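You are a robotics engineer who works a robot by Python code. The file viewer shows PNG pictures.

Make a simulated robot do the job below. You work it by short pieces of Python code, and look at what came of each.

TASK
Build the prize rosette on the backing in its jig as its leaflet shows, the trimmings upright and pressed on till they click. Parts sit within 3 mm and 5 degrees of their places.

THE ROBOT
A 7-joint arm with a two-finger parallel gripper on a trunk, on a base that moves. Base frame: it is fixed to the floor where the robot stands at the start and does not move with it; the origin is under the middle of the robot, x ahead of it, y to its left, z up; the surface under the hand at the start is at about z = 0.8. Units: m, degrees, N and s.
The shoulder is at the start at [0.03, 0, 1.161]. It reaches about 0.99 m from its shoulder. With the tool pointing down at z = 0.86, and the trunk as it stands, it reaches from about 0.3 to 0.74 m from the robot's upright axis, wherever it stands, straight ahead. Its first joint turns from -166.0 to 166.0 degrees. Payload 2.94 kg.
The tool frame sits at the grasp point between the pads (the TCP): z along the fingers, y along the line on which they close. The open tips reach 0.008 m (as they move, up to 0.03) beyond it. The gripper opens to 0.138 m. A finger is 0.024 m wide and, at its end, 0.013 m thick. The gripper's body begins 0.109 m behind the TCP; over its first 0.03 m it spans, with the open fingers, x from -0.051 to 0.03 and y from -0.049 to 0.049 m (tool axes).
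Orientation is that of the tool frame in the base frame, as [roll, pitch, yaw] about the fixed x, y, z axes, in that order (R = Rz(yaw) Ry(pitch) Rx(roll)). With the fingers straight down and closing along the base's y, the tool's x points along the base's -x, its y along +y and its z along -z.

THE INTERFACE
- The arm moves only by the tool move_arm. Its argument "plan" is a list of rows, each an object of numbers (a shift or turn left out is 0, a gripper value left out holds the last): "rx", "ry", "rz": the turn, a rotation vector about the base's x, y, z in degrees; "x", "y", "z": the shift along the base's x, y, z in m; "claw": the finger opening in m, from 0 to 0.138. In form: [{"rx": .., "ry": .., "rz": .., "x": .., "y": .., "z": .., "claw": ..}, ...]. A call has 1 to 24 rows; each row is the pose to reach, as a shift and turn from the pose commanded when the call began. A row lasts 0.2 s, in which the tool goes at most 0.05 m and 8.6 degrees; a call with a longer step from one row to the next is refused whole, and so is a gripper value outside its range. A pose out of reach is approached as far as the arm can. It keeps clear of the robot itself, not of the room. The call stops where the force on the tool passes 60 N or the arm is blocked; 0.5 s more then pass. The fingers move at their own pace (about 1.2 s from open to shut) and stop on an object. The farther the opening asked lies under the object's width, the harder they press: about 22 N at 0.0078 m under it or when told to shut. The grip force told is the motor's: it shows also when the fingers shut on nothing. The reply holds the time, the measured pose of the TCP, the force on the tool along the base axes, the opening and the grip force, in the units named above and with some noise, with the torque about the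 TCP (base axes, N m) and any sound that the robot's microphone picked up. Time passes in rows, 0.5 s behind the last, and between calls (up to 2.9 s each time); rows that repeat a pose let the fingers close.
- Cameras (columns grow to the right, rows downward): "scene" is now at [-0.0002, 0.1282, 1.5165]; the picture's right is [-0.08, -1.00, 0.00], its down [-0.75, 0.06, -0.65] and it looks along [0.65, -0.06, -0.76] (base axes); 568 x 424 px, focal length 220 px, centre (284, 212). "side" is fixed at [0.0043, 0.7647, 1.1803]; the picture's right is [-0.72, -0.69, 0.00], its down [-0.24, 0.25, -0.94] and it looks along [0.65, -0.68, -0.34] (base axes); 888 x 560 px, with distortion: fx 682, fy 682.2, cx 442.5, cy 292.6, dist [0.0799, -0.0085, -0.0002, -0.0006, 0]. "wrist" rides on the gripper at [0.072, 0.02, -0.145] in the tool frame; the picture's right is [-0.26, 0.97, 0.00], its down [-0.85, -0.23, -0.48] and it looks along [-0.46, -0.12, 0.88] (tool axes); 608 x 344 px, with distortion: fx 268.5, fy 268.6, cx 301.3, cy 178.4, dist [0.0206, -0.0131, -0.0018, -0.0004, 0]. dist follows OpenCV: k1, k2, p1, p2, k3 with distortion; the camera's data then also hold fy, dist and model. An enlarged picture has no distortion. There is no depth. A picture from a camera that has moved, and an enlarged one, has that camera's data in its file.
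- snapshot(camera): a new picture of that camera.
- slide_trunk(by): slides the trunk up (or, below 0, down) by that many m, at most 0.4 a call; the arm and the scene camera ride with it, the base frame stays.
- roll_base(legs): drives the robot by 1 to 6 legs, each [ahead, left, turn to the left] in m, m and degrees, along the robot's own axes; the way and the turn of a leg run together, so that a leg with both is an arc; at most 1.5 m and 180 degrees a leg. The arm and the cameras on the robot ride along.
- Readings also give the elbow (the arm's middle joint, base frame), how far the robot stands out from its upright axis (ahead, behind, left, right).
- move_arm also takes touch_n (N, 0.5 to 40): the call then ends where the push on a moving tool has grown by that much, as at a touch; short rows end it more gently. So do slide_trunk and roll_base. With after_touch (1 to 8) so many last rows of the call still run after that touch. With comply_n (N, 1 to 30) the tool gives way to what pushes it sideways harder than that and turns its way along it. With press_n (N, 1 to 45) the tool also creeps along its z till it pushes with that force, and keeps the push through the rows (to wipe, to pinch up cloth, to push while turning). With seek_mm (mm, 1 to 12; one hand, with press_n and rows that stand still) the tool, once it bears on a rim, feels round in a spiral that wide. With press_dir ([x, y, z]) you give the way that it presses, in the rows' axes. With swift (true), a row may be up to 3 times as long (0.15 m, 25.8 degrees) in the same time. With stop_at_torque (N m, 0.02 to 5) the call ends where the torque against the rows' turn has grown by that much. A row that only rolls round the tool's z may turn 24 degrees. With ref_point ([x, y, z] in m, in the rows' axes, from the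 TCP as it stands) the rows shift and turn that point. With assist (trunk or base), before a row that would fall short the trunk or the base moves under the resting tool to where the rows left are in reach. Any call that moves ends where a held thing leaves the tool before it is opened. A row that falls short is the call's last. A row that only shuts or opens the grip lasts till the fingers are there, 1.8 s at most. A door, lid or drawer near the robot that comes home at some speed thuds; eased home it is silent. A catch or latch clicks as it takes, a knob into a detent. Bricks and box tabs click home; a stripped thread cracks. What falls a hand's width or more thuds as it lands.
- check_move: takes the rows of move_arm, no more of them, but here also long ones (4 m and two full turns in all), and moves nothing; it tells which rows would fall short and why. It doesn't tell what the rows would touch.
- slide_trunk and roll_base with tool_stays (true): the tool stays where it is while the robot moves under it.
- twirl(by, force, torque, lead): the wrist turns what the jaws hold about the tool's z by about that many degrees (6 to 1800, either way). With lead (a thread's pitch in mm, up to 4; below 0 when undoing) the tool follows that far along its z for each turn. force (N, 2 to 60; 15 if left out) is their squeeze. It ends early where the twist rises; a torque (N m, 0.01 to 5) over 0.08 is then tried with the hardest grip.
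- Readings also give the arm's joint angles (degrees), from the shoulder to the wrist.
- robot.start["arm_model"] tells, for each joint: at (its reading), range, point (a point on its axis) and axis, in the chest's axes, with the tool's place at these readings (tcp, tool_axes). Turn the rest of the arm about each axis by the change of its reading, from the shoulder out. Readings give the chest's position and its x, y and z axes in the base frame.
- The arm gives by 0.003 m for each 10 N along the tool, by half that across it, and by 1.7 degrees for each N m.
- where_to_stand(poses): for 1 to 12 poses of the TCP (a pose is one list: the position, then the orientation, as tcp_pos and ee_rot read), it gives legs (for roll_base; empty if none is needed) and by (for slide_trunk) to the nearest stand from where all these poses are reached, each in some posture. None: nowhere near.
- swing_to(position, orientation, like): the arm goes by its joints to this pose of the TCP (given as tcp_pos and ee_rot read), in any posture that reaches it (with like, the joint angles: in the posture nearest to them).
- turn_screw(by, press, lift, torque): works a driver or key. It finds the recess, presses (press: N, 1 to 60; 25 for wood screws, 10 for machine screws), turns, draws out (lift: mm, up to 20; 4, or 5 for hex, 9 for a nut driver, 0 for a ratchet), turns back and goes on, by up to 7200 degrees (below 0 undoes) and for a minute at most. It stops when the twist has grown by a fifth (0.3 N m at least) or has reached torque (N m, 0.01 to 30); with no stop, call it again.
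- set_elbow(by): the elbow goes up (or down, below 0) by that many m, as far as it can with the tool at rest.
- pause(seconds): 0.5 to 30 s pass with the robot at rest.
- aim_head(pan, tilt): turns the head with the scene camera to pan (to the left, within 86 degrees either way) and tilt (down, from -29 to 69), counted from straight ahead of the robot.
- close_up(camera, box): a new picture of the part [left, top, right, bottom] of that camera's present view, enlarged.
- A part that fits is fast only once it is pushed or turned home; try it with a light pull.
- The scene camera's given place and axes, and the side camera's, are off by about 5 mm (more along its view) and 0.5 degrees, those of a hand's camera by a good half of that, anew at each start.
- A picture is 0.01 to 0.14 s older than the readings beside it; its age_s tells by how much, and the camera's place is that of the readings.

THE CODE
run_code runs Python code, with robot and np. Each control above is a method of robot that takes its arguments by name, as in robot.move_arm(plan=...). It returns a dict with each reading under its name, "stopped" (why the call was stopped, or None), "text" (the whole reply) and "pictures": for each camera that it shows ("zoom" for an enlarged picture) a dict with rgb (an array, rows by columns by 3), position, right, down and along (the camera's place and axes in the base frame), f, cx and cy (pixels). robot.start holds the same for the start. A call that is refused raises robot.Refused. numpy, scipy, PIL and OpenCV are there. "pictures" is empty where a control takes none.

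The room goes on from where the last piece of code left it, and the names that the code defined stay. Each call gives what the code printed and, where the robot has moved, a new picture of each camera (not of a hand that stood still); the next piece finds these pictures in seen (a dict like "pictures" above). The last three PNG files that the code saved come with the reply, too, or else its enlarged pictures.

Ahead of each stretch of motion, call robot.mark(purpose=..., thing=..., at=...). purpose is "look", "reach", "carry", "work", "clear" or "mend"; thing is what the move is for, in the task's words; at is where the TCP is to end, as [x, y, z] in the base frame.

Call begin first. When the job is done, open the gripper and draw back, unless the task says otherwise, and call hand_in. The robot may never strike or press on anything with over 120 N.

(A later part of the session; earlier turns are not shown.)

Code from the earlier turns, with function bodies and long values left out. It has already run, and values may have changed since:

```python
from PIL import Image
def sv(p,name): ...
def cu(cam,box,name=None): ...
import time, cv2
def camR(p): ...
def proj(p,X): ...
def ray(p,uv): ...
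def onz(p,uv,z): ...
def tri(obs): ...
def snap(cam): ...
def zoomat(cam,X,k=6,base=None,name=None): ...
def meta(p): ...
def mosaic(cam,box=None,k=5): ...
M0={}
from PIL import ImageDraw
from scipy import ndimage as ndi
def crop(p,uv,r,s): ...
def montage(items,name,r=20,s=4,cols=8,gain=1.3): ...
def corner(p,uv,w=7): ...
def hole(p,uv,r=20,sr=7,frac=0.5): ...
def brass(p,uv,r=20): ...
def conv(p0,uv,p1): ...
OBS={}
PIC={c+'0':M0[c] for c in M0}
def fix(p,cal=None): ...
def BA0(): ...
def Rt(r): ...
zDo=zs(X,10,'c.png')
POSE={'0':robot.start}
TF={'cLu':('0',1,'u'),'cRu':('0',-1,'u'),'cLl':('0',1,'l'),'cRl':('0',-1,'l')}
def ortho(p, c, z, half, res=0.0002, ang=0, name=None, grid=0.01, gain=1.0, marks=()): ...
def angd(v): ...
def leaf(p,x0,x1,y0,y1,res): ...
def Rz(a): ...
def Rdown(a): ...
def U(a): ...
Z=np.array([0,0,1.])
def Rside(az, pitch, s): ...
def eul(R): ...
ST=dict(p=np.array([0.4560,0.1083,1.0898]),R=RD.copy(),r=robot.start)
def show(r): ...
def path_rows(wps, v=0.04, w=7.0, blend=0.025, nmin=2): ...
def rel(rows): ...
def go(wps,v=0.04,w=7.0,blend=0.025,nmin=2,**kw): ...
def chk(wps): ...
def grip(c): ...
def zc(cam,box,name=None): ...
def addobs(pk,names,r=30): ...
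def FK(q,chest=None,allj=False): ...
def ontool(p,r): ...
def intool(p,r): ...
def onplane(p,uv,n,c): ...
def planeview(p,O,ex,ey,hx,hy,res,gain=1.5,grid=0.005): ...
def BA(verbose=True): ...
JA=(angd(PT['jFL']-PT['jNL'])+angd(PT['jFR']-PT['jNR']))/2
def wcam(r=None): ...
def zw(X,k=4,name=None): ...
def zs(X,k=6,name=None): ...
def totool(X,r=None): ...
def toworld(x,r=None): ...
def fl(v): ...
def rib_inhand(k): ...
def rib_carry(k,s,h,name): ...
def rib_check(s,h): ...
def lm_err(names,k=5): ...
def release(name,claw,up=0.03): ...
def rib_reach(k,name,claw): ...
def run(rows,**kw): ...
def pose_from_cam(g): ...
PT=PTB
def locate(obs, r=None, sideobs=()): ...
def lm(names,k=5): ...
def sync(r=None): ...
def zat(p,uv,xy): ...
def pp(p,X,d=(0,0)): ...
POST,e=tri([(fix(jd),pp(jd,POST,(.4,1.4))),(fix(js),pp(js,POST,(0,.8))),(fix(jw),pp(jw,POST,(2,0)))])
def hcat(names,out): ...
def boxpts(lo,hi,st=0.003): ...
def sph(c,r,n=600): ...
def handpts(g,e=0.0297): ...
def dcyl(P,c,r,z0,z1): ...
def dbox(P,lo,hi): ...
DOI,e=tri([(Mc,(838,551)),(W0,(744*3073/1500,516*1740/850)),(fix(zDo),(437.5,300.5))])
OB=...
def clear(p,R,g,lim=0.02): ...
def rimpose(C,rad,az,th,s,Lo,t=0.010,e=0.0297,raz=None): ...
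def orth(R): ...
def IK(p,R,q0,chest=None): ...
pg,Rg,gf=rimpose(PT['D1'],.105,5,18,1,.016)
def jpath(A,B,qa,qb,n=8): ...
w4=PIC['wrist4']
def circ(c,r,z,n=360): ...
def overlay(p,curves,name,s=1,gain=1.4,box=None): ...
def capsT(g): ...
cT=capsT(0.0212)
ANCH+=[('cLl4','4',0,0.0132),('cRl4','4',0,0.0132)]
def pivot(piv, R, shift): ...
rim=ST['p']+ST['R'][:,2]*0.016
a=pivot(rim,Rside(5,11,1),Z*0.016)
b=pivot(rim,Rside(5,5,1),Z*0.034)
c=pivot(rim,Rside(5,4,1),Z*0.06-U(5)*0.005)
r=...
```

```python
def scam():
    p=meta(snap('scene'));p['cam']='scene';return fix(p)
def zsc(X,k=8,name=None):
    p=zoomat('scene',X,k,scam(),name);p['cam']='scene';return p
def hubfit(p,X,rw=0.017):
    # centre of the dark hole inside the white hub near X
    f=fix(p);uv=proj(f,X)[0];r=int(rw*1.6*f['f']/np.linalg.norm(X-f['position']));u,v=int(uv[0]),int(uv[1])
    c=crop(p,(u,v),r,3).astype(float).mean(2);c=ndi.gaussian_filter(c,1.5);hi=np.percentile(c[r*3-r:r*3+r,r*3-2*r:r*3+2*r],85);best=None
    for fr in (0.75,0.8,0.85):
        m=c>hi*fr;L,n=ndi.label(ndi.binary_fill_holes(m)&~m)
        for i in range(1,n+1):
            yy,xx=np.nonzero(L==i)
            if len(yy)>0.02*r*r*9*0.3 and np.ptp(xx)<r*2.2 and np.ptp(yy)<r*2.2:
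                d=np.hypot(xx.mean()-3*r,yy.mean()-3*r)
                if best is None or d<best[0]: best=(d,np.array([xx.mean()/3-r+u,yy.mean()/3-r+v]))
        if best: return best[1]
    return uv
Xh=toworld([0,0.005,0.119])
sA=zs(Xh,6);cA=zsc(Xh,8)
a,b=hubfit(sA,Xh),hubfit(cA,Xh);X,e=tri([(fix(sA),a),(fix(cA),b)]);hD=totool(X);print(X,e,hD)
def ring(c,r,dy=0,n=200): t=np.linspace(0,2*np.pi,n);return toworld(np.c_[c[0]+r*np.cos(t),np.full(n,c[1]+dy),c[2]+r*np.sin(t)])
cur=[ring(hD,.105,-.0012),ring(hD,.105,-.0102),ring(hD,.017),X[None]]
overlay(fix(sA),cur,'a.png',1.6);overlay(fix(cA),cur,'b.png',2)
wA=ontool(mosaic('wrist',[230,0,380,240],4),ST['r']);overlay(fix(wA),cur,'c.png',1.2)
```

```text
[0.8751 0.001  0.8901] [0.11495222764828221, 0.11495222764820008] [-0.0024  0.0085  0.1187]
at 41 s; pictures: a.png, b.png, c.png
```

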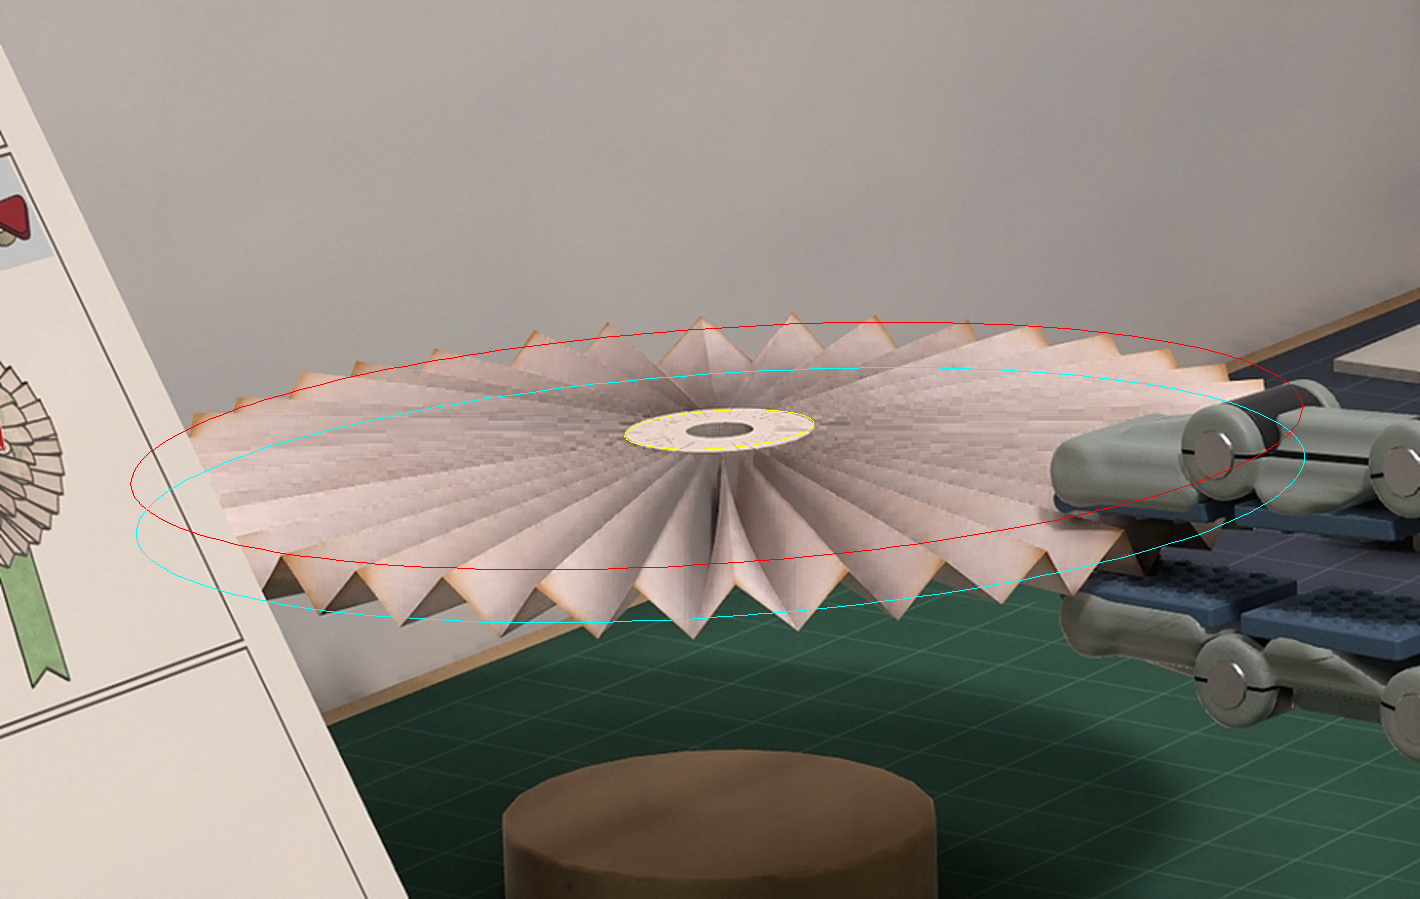

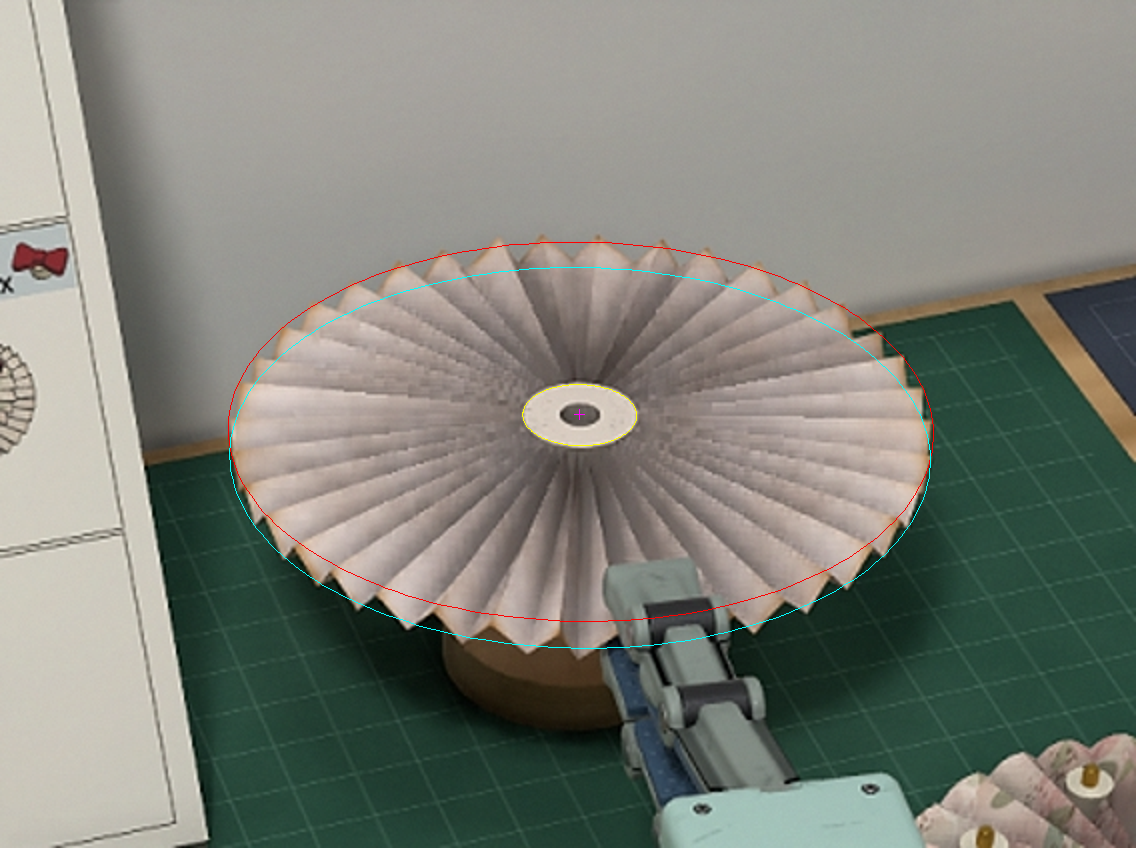

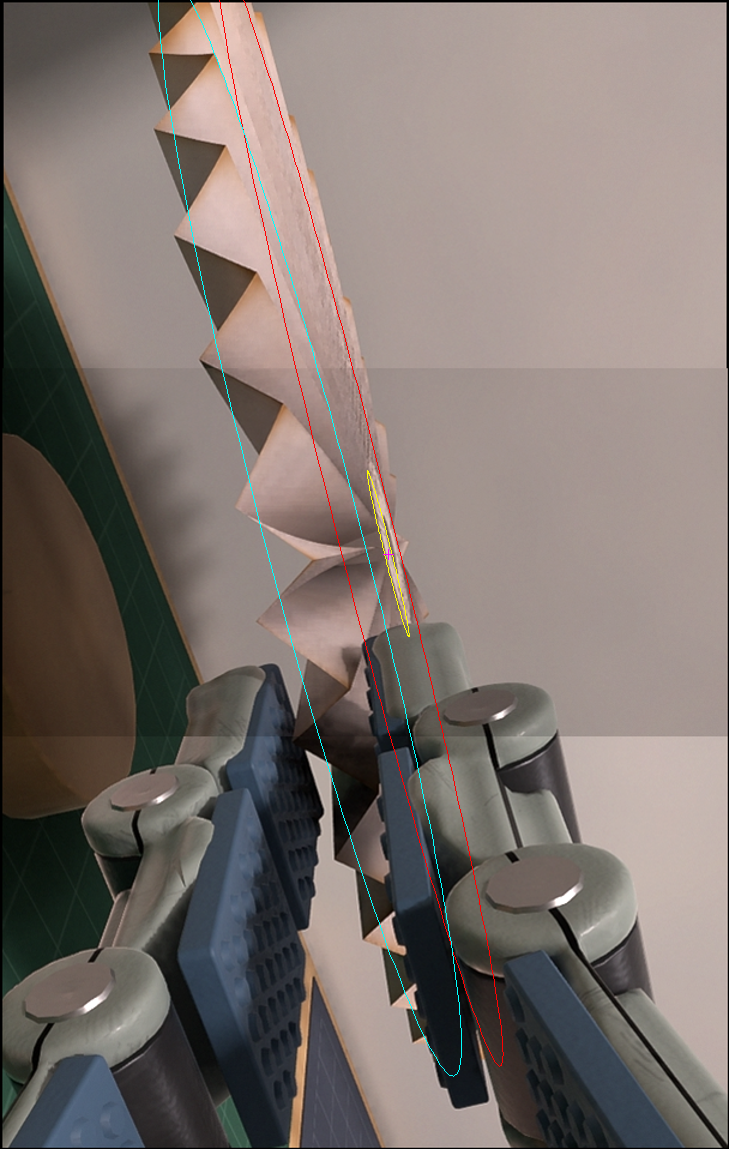

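```python
hD=np.array([-0.0017,0.009,0.1187])
Rl=Rside(JA,5,1)
def hp(c,R,h): return (np.array(c)-R@h,R)
wps=[hp((0.75,-0.008,0.897),Rside(5,5,1),hD),hp((0.655,0.07,0.90),Rside(8,5,1),hD),hp(POST+Z*0.045,Rl,hD),hp(POST+Z*0.017+U(JA)*0.0005,Rl,hD)]
rows=path_rows(wps,v=0.032,w=5,blend=0.025);print(len(rows))
cl=[min(list(clear(p,R,.013,.2).values())) for p,R,c in rows];print(cl)
print([round(float(np.linalg.norm((p+R@hD)[:2]-[0.835,0.130])-.105),3) for p,R,c in rows])
assert min(cl)>8 and 'every row' in chk(rows)['text']
r=run(rows);print(r['elbow'],r['chest position'])
Xh=toworld(hD);sA=zs(Xh,6,'a.png');cA=zsc(Xh,8,'b.png');wA=zw(Xh,3,'c.png')
a,b=hubfit(sA,Xh),hubfit(cA,Xh);X,e=tri([(fix(sA),a),(fix(cA),b)]);print(a,b,(X-POST)*1000,e,totool(X))
```

```text
17
[27.5, 40.2, 46.4, 48.6, 51.5, 46.4, 44.6, 45.3, 46.6, 47.0, 46.3, 52.6, 55.5, 53.7, 43.9, 31.1, 25.0]
[0.029, 0.028, 0.031, 0.041, 0.052, 0.056, 0.06, 0.071, 0.081, 0.084, 0.089, 0.099, 0.113, 0.13, 0.142, 0.144, 0.144]
every row is in reach
t 44.6 stopped None tcp [0.5011, 0.2274, 0.8643] rot [95.1, -0.1, 102.5] F [0.2, -0.7, 0.5] T [-0.02, 0.01, -0.01] gap 0.0131 gf 22.0 q [11.4, 92.2, 37.8, 126.4, -17.7, -108.1, 42.6]
  > joints allow a turn about the tool's z of: [160.0, -320.0]
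  err mm [ 0.388   0.2293 -0.5219] deg [ 0.076   0.1193 -0.0263]
[0.3894, -0.0491, 1.1183] [0.0005, 0.0002, 1.1599]
[441.2044 281.9897] [285.4161 212.5993] [-0.5426  1.3403 16.8416] [0.002303312433448336, 0.0023033124333926252] [-0.0004  0.0095  0.1175]
at 45 s; pictures: scene, wrist, side, a.png, b.png, c.png
```

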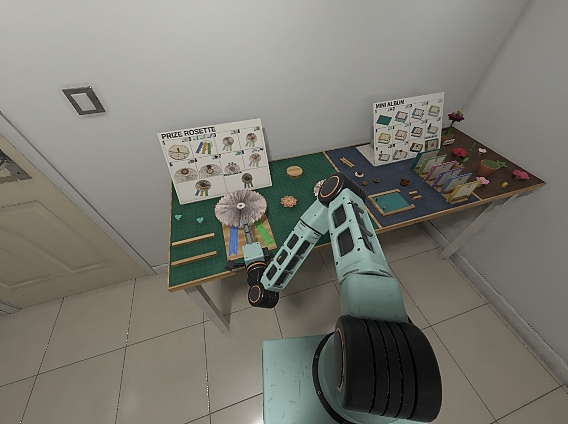

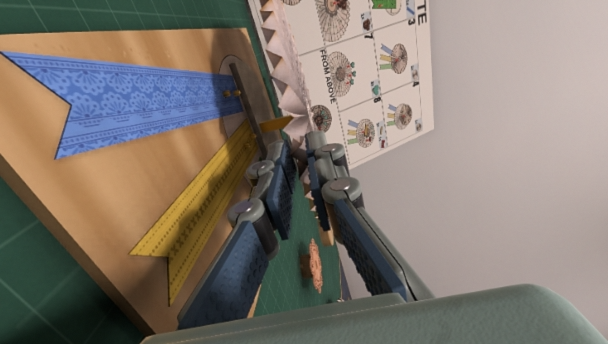

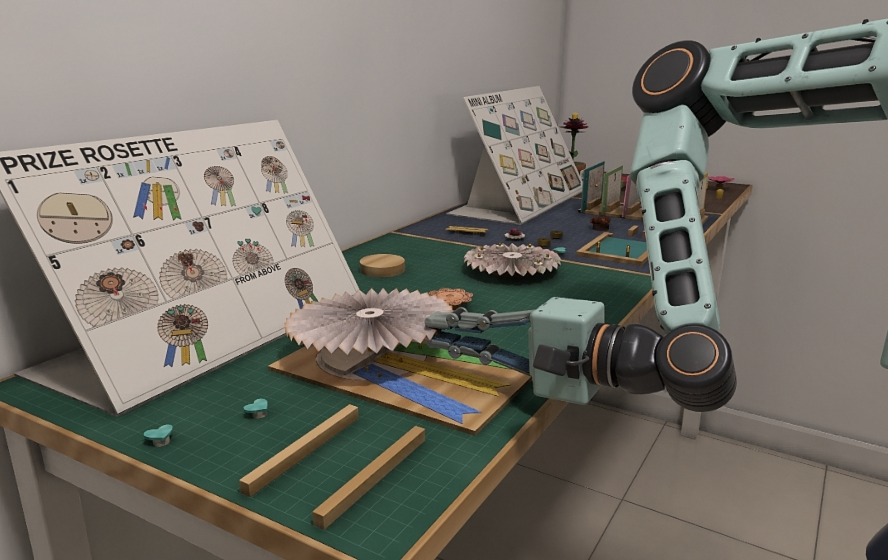

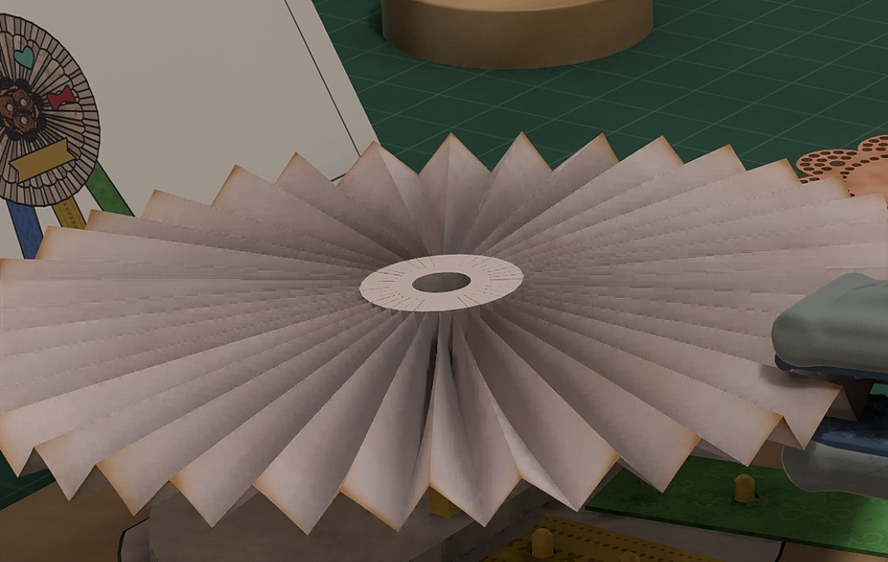

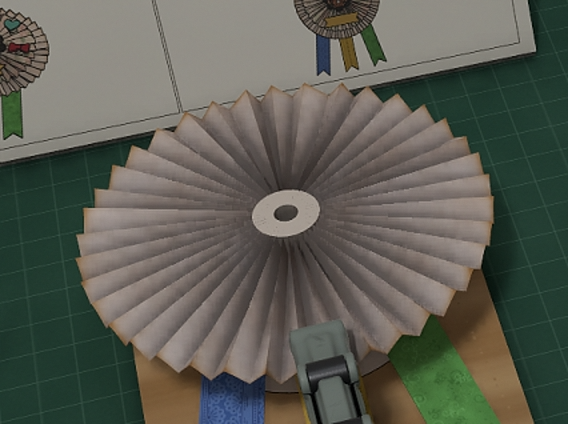

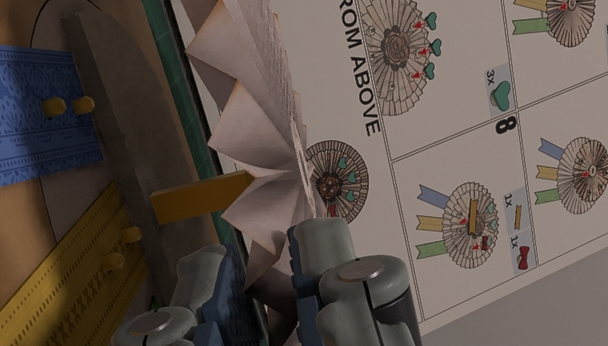

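```python
def patchoff(pa,pb,X,half=0.02,res=0.0003):
    # where X (as placed by picture pa) shows in picture pb
    A,_=ortho(pa,X,X[2],half,res);B,tow=ortho(pb,X,X[2],half+0.012,res)
    m=cv2.matchTemplate(B,A,cv2.TM_CCOEFF_NORMED);j,i=np.unravel_index(m.argmax(),m.shape);j=min(max(j,1),m.shape[0]-2);i=min(max(i,1),m.shape[1]-2)
    sp=lambda a,b,c:0.5*(a-c)/(a-2*b+c)
    q=np.array([i+sp(*m[j,i-1:i+2]),j+sp(*m[j-1:j+2,i])])+(A.shape[0]-1)/2
    return tow(q)[0],float(m.max())
Mc=fix(M0['scene'])
LM={'H1':onz(Mc,(171,648),0.81)[0],'H2':onz(Mc,(304,664),0.81)[0],'Do':onz(Mc,(838,551),0.8188)[0],'jNL':PT['jNL'],'s1':PT['s1'],'lf':onz(Mc,(470,503),0.81)[0]}
for k,Xl in LM.items():
    Y,sc_=patchoff(Mc,fix(zsc(Xl,6)),Xl);print(k,(Y-Xl)*1000,sc_)
print(meta(cA))
line=np.array([POST-Z*0.035,POST+Z*0.02])
overlay(fix(wA),[line,ring(totool(X),.017),X[None]]+[PT[k][None] for k in ['pL1','pL2','pM1','pM2']],'a.png',3,1.8,box=(0,150,1200,900))
overlay(fix(sA),[line,ring(totool(X),.017),X[None]],'b.png',3,1.8,box=(900,650,1900,1686))
```

```text
H1 [0.124  0.2148 0.    ] 0.9871902465820312
H2 [0.1295 0.1559 0.    ] 0.9844404458999634
Do [0.14   0.1169 0.    ] 0.9064971208572388
jNL [0.6446 0.3101 0.    ] 0.8777886033058167
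s1 [14.045 -8.129  0.   ] 0.1628265082836151
lf [-2.1499 11.9619  0.    ] 0.5369077324867249
{'position': array([-0.0001,  0.1283,  1.5159]), 'right': array([-0.0841, -0.9965,  0.    ]), 'down': array([-0.7538,  0.0636, -0.654 ]), 'along': array([ 0.6517, -0.055 , -0.7565]), 'f': 1760.5, 'cx': 632.0, 'cy': 264.0, 'age_s': 0.098, 'cam': 'scene'}
at 45 s; pictures: a.png, b.png
```

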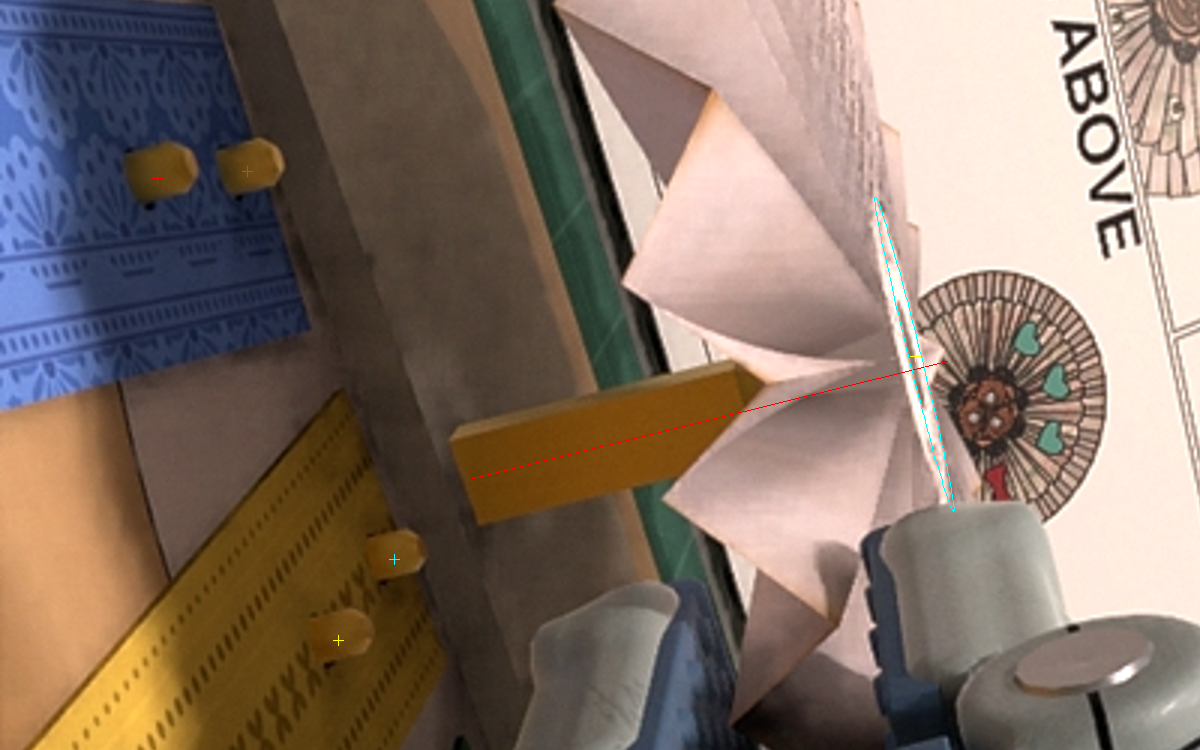

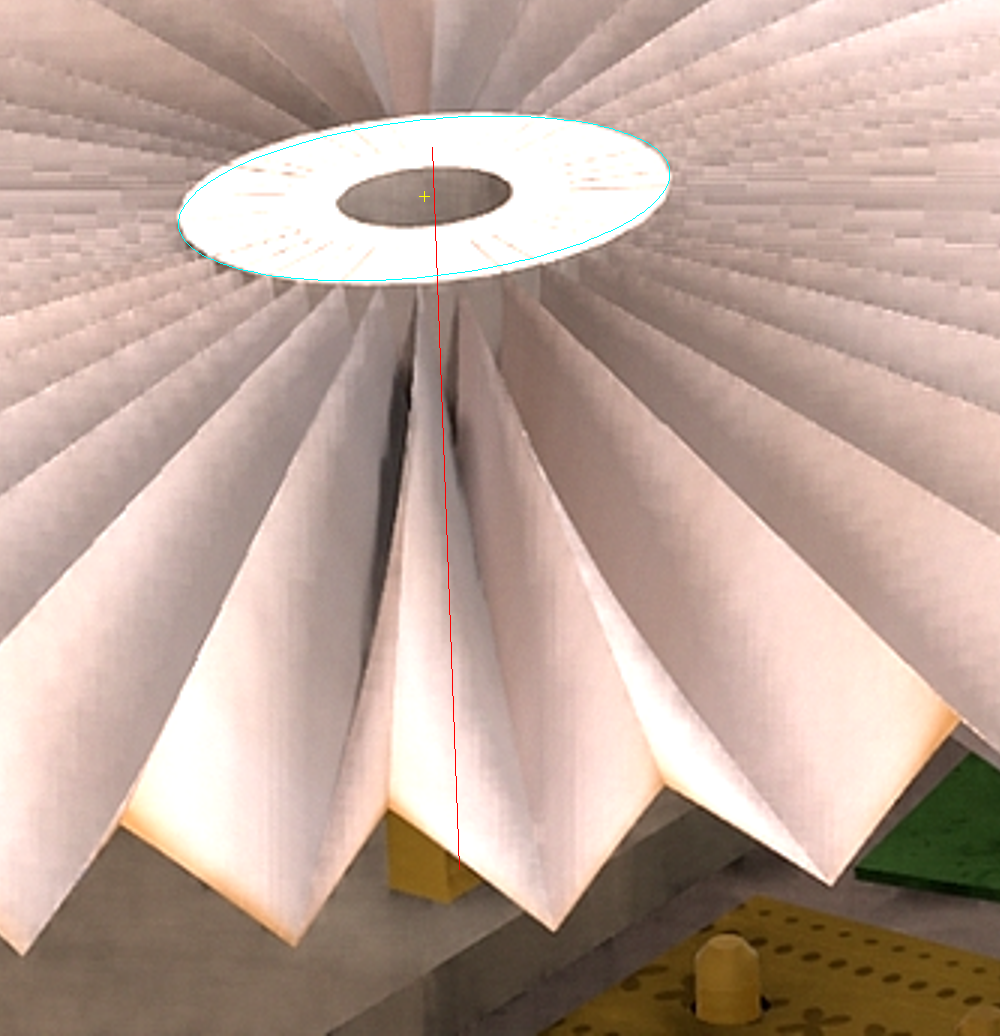

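```python
d=np.array([0.001,-0.00115,0]);p1=ST['p']+d-Z*0.003;p2=np.r_[p1[:2],0.8440];print(clear(p2,Rl,.017))
r=go([(p1,Rl),(p2,Rl)],v=0.003,blend=0.001,touch_n=2)
Xh=toworld(hD);sA=zs(Xh-U(JA)*0.06,3,'a.png');wA=zw(Xh,2,'c.png');cA=zsc(Xh,8,'b.png')
```

```text
{'tip/table': 19.5, 'tip/jig': 13.2, 'knuckle/table': 12.8, 'knuckle/jig': 6.5, 'body/table': 4.2}
t 46.8 stopped None tcp [0.5026, 0.2267, 0.8436] rot [95.1, -0.1, 102.5] F [-0.3, -0.3, -0.9] T [-0.02, 0.02, -0.01] gap 0.0131 gf 22.2 q [10.8, 94.4, 36.1, 123.6, -19.0, -107.7, 43.7]
  > joints allow a turn about the tool's z of: [150.0, -320.0]
  err mm [ 0.888   0.6793 -0.4   ] deg [ 0.076   0.1193 -0.0263]
at 47 s; pictures: scene, wrist, side, a.png, c.png, b.png
```

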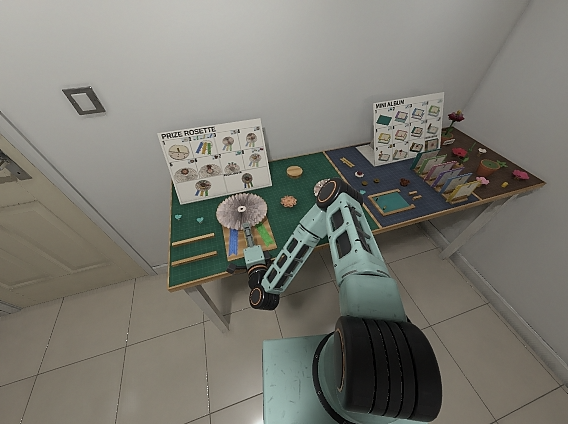

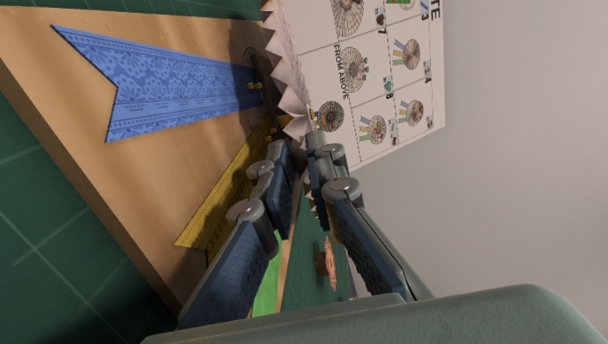

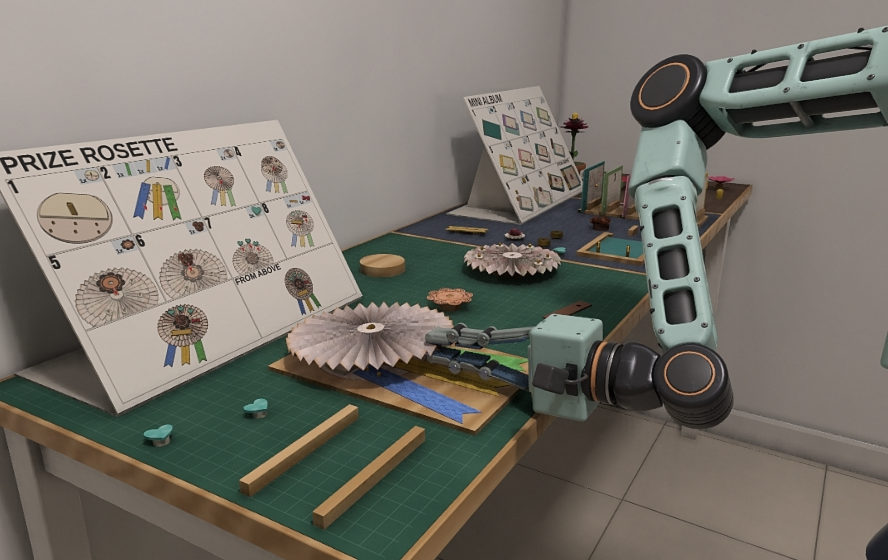

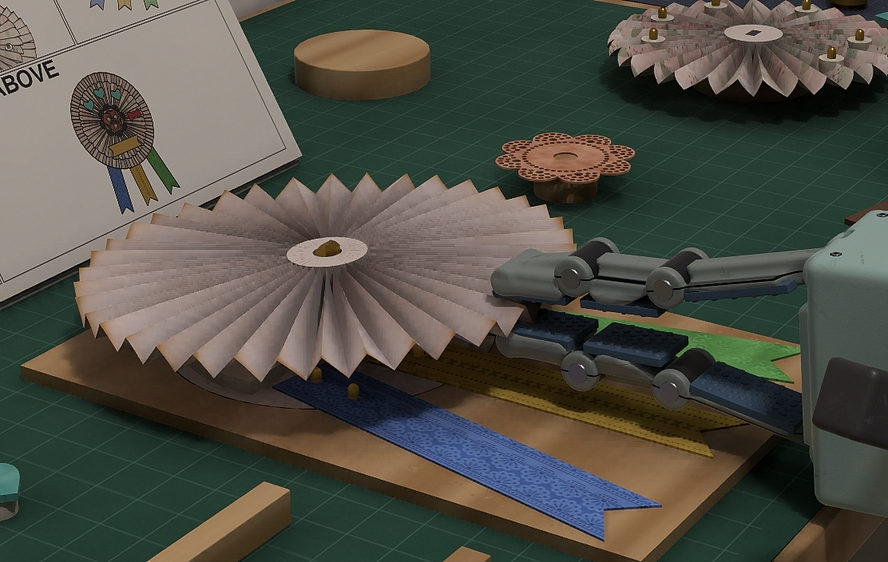

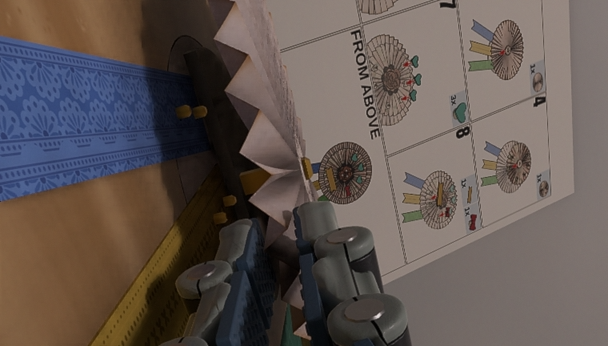

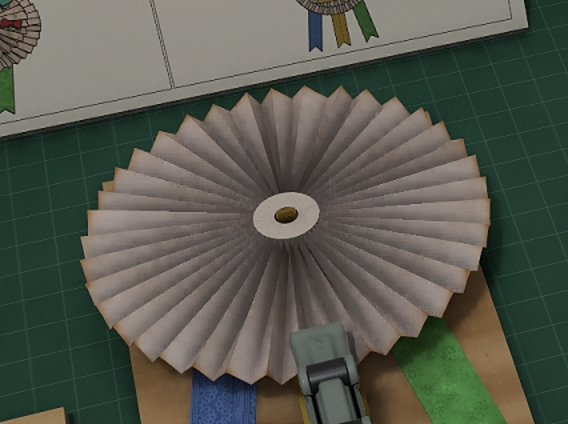

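```python
pb=ST['p']-U(JA)*0.028
print(chk([(pb,Rl)])['text'][:0])
robot.mark(purpose='clear',thing='large pleated disc',at=fl(pb))
grip(0.019)
sA=zs(POST-U(JA)*0.04,3,'a.png')
r=go([(pb,Rl)],v=0.006,touch_n=4)
sA=zs(POST-U(JA)*0.04,3,'b.png');wA=zw(POST,2,'c.png')
```

```text
every row is in reach

t 47.4 stopped None tcp [0.5025, 0.2267, 0.8435] rot [95.1, -0.1, 102.5] F [0.1, 0.0, 1.0] T [-0.01, 0.03, -0.02] gap 0.0188 gf 0.1 q [10.8, 94.4, 36.1, 123.6, -19.0, -107.7, 43.7]
  > mean force: [0.22, -0.15, -0.35]
  > joints allow a turn about the tool's z of: [150.0, -320.0]
  err mm [ 0.788   0.6793 -0.5   ] deg [ 0.076   0.1193 -0.0263]
t 49.4 stopped None tcp [0.4756, 0.2207, 0.8429] rot [95.1, -0.1, 102.5] F [-0.5, 0.4, -0.6] T [-0.01, -0.01, -0.03] gap 0.0188 gf 0.1 q [10.2, 96.0, 34.7, 126.6, -20.4, -112.3, 43.0]
  > joints allow a turn about the tool's z of: [160.0, -230.0]
  err mm [ 1.2214  0.7522 -1.1   ] deg [ 0.076   0.1193 -0.0263]
at 49 s; pictures: scene, wrist, side, a.png, b.png, c.png
```

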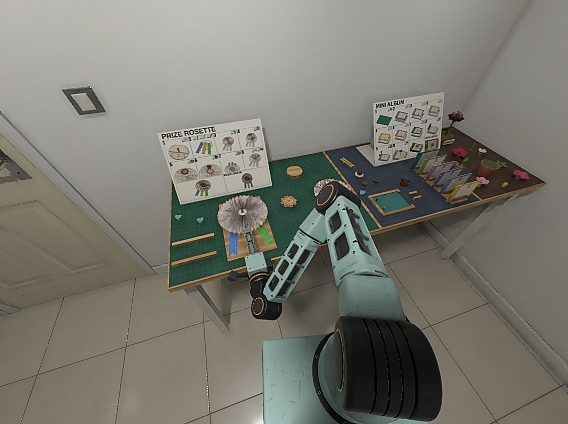

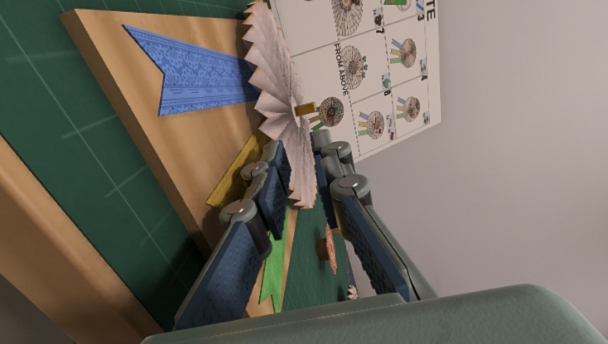

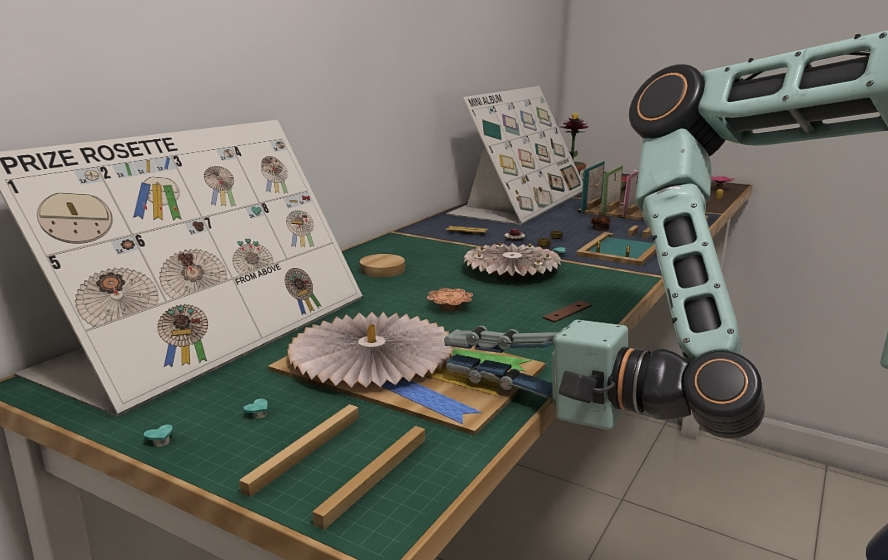

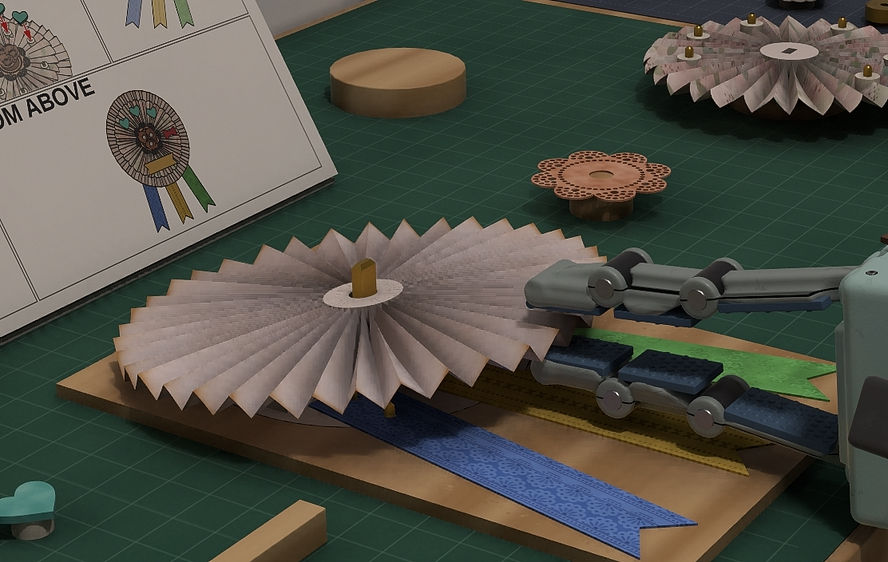

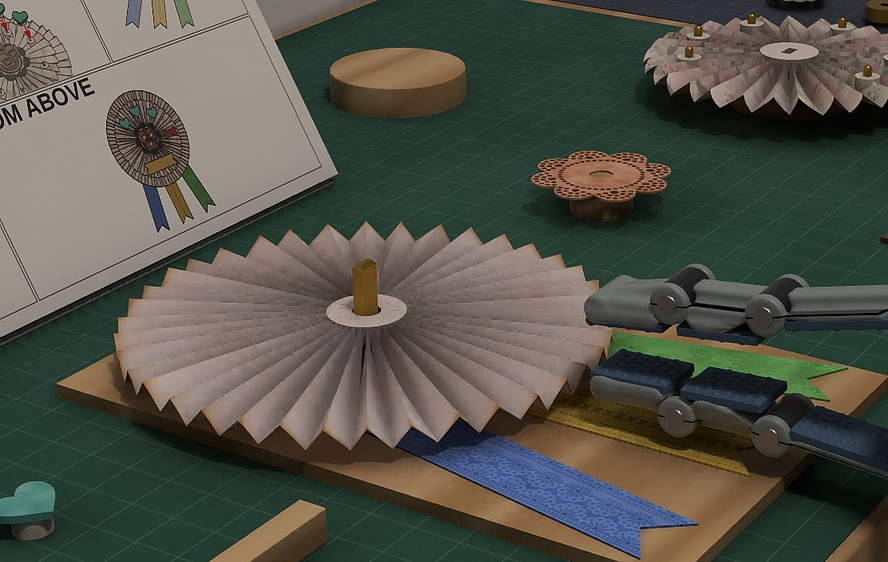

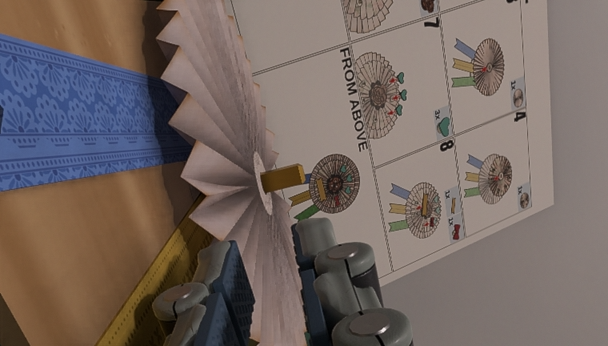

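```python
Xh=np.r_[POST[:2],0.8215];sA=zs(Xh,5)
overlay(fix(sA),[circ(POST,.105,.8203),circ(POST,.105,.8114),circ(POST,.017,.8215)],'a.png',1.5)
OB['D1']=lambda P:dcyl(P,POST,.106,.811,.8216)
pg,Rg,gf=rimpose(PT['D2'],.085,JA,18,1,.016);pg=pg+Z*0.0012;print(pg,clear(pg,Rg,.021))
pre=pg-Rg[:,2]*0.028
wps=[(ST['p']+Z*0.05+U(JA)*0.004,Rside(JA,9,1)),(pre-Rg[:,2]*0.03+Z*0.04,Rg,0.022),(pre,Rg)]
rows=path_rows(wps,v=0.035,w=6,blend=0.025);cl=[min(list(clear(p,R,.022,.2).values())) for p,R,c in rows];print(len(rows),cl)
assert min(cl)>5 and 'every row' in chk(rows)['text']
robot.mark(purpose='reach',thing='small pleated disc',at=fl(pg))
r=run(rows)
POSE['5']=r;w5=PIC['wrist5']=ontool(mosaic('wrist',[230,0,380,240],4),r)
overlay(fix(w5),[circ(PT['D2'],.08,PT['D2'][2]-.001),circ(PT['D2'],.085,PT['D2'][2]-.01),circ(PT['D2'],.017,PT['D2'][2])],'b.png',1.2)
```

```text
[ 0.6132 -0.1719  0.8334] {'tip/table': 1.4, 'tip/D2': -0.6, 'knuckle/table': 2.9, 'knuckle/D2': 17.2}
18 [13.3, 29.9, 44.3, 46.8, 53.9, 53.9, 48.3, 47.9, 53.7, 60.5, 60.5, 60.3, 59.8, 53.8, 45.6, 27.4, 15.3, 9.6]
every row is in reach
t 53.4 stopped None tcp [0.5872, -0.1761, 0.842] rot [107.9, -0.2, 102.6] F [-0.4, -1.6, -0.1] T [0.03, 0.02, 0.02] gap 0.0218 gf 0.0 q [48.6, 67.2, 11.5, 112.7, -54.5, -63.1, 84.1]
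  > joints allow a turn about the tool's z of: [240.0, -340.0]
  err mm [-0.0191  1.5444 -0.0903] deg [ 0.217  -0.0541  0.0734]
at 53 s; pictures: scene, wrist, side, a.png, b.png
```

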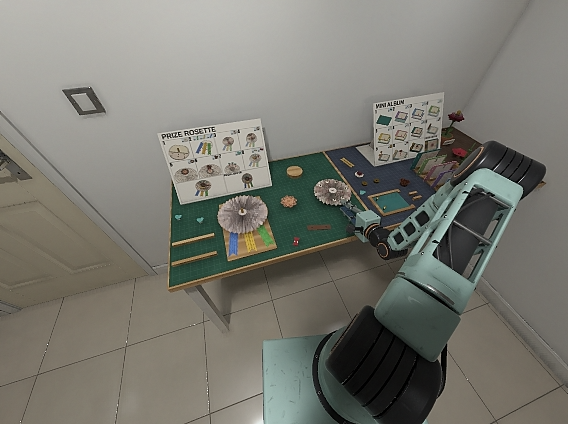

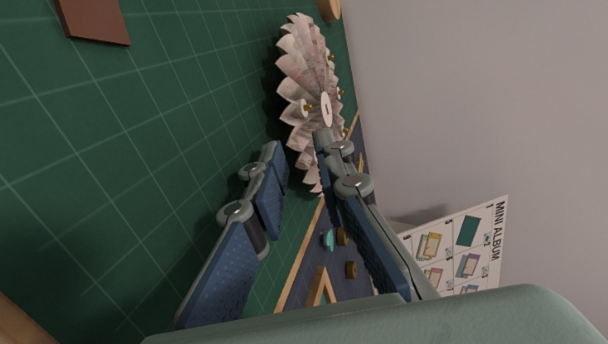

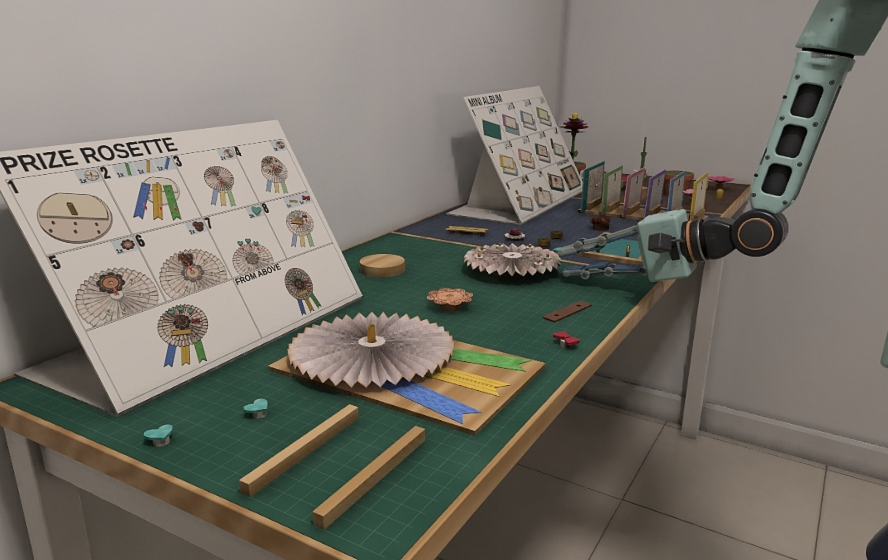

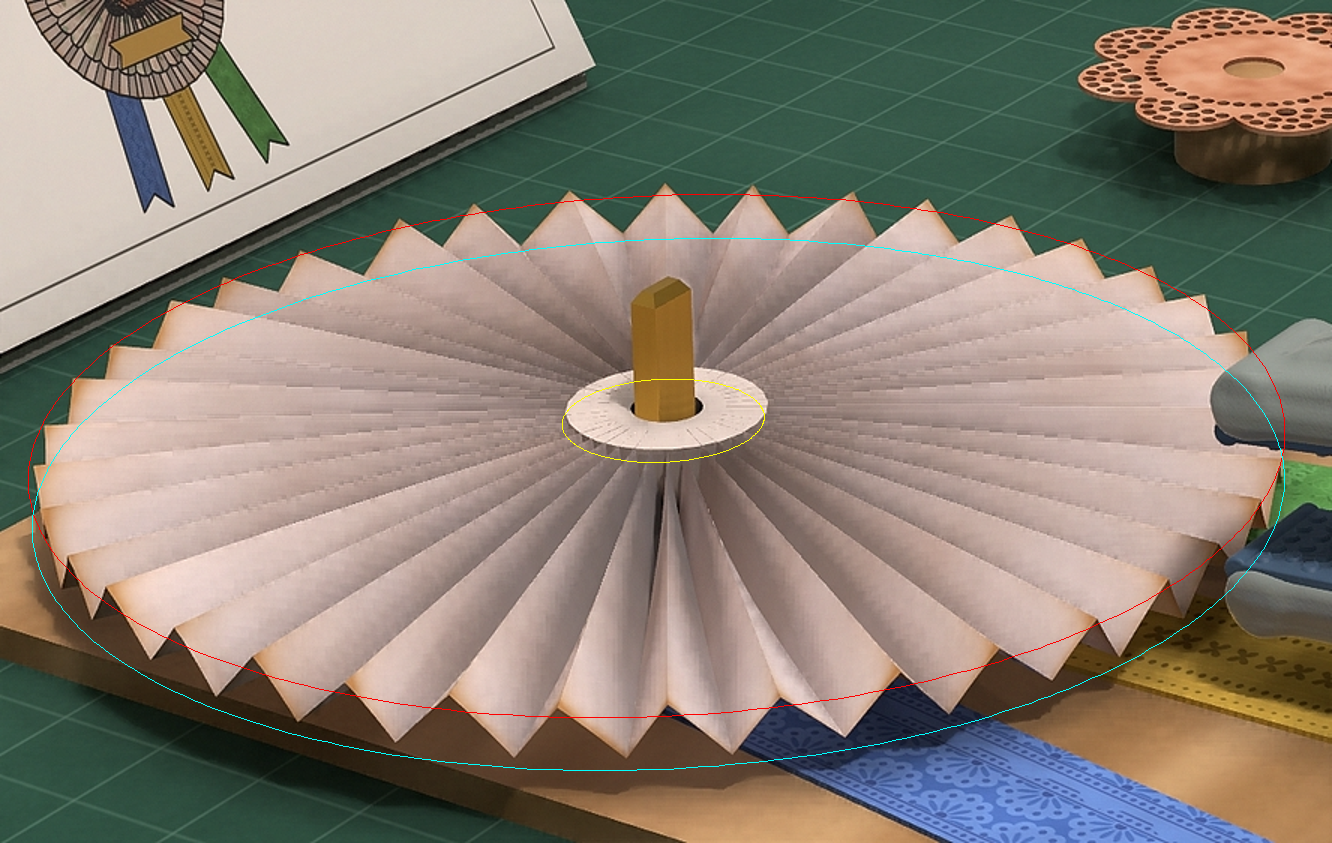

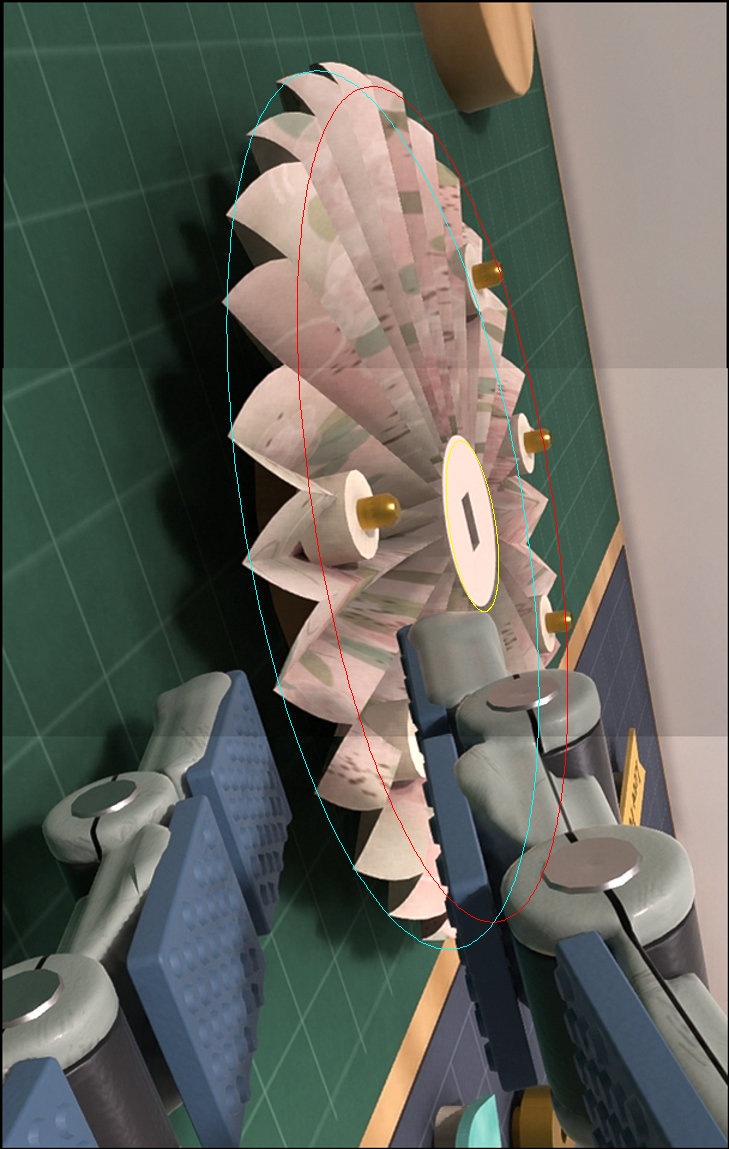

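```python
OB['D1']=lambda P:dcyl(P,POST,.1055,.811,.8237)
r=go([(pg-Z*0.0006-U(JA+90)*0.0005,Rg)],v=0.006,touch_n=3)
zw(pg+Rg[:,2]*0.02,3,'c.png')
assert not r['stopped']
r=grip(0.012)
rim=ST['p']+ST['R'][:,2]*0.016
a=pivot(rim,Rside(JA,11,1),Z*0.016);b=pivot(rim,Rside(JA,6,1),Z*0.034);c=pivot(rim,Rside(JA,5,1),Z*0.06)
assert 0.0125<r['finger_gap']<0.020
robot.mark(purpose='carry',thing='small pleated disc',at=fl(POST-U(JA)*0.099+Z*0.006))
r=go([a+(0.007,),b+(0.0,),c],v=0.008,w=2.5,blend=0.006)
Xh=toworld([0,0.008,0.099]);sA=zs(Xh,6);cA=zsc(Xh,8)
a,b=hubfit(sA,Xh),hubfit(cA,Xh);X,e=tri([(fix(sA),a),(fix(cA),b)]);hD=totool(X);print(X,e,hD,(X-ST['p'])@ST['R'])
cur=[ring(hD,.08,-.0012),ring(hD,.085,-.0102),ring(hD,.017),X[None]]
overlay(fix(sA),cur,'a.png',1.6);overlay(fix(cA),cur,'b.png',2)
```

```text
t 55.3 stopped None tcp [0.6136, -0.172, 0.8314] rot [108.0, -0.2, 102.6] F [0.1, 0.3, 1.0] T [-0.04, 0.0, 0.0] gap 0.0218 gf 0.0 q [46.5, 69.4, 12.7, 108.5, -52.7, -60.9, 84.8]
  > joints allow a turn about the tool's z of: [230.0, -340.0]
  err mm [ 0.2767  0.3568 -1.4379] deg [0.1952 0.0435 0.0736]
t 56.2 stopped None tcp [0.6133, -0.1702, 0.8329] rot [107.6, -0.2, 102.5] F [-0.1, 0.2, 1.4] T [0.06, -0.1, 0.01] gap 0.0165 gf 10.0 q [46.6, 69.5, 12.8, 108.4, -52.8, -61.3, 84.6]
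  > mean force: [0.11, -0.21, 0.52]
  > joints allow a turn about the tool's z of: [230.0, -340.0]
  err mm [-0.0233  2.1568  0.0621] deg [ 0.2819 -0.3472 -0.0271]
t 58.6 stopped None tcp [0.6117, -0.1718, 0.8912] rot [95.1, 0.0, 102.2] F [-0.2, 0.0, 0.0] T [0.03, 0.0, -0.01] gap 0.0126 gf 21.9 q [50.6, 70.2, 15.4, 109.9, -56.2, -72.5, 82.4]
  > joints allow a turn about the tool's z of: [140.0, -340.0]
  err mm [-0.9182  0.7134  1.9119] deg [-0.0214  0.0977 -0.3264]
[ 0.7082 -0.1506  0.8892] [0.024925142315838436, 0.024925142315782207] [0.0003 0.0068 0.0986] [0.0006 0.0085 0.0977]
at 59 s; pictures: scene, wrist, side, c.png, a.png, b.png
```

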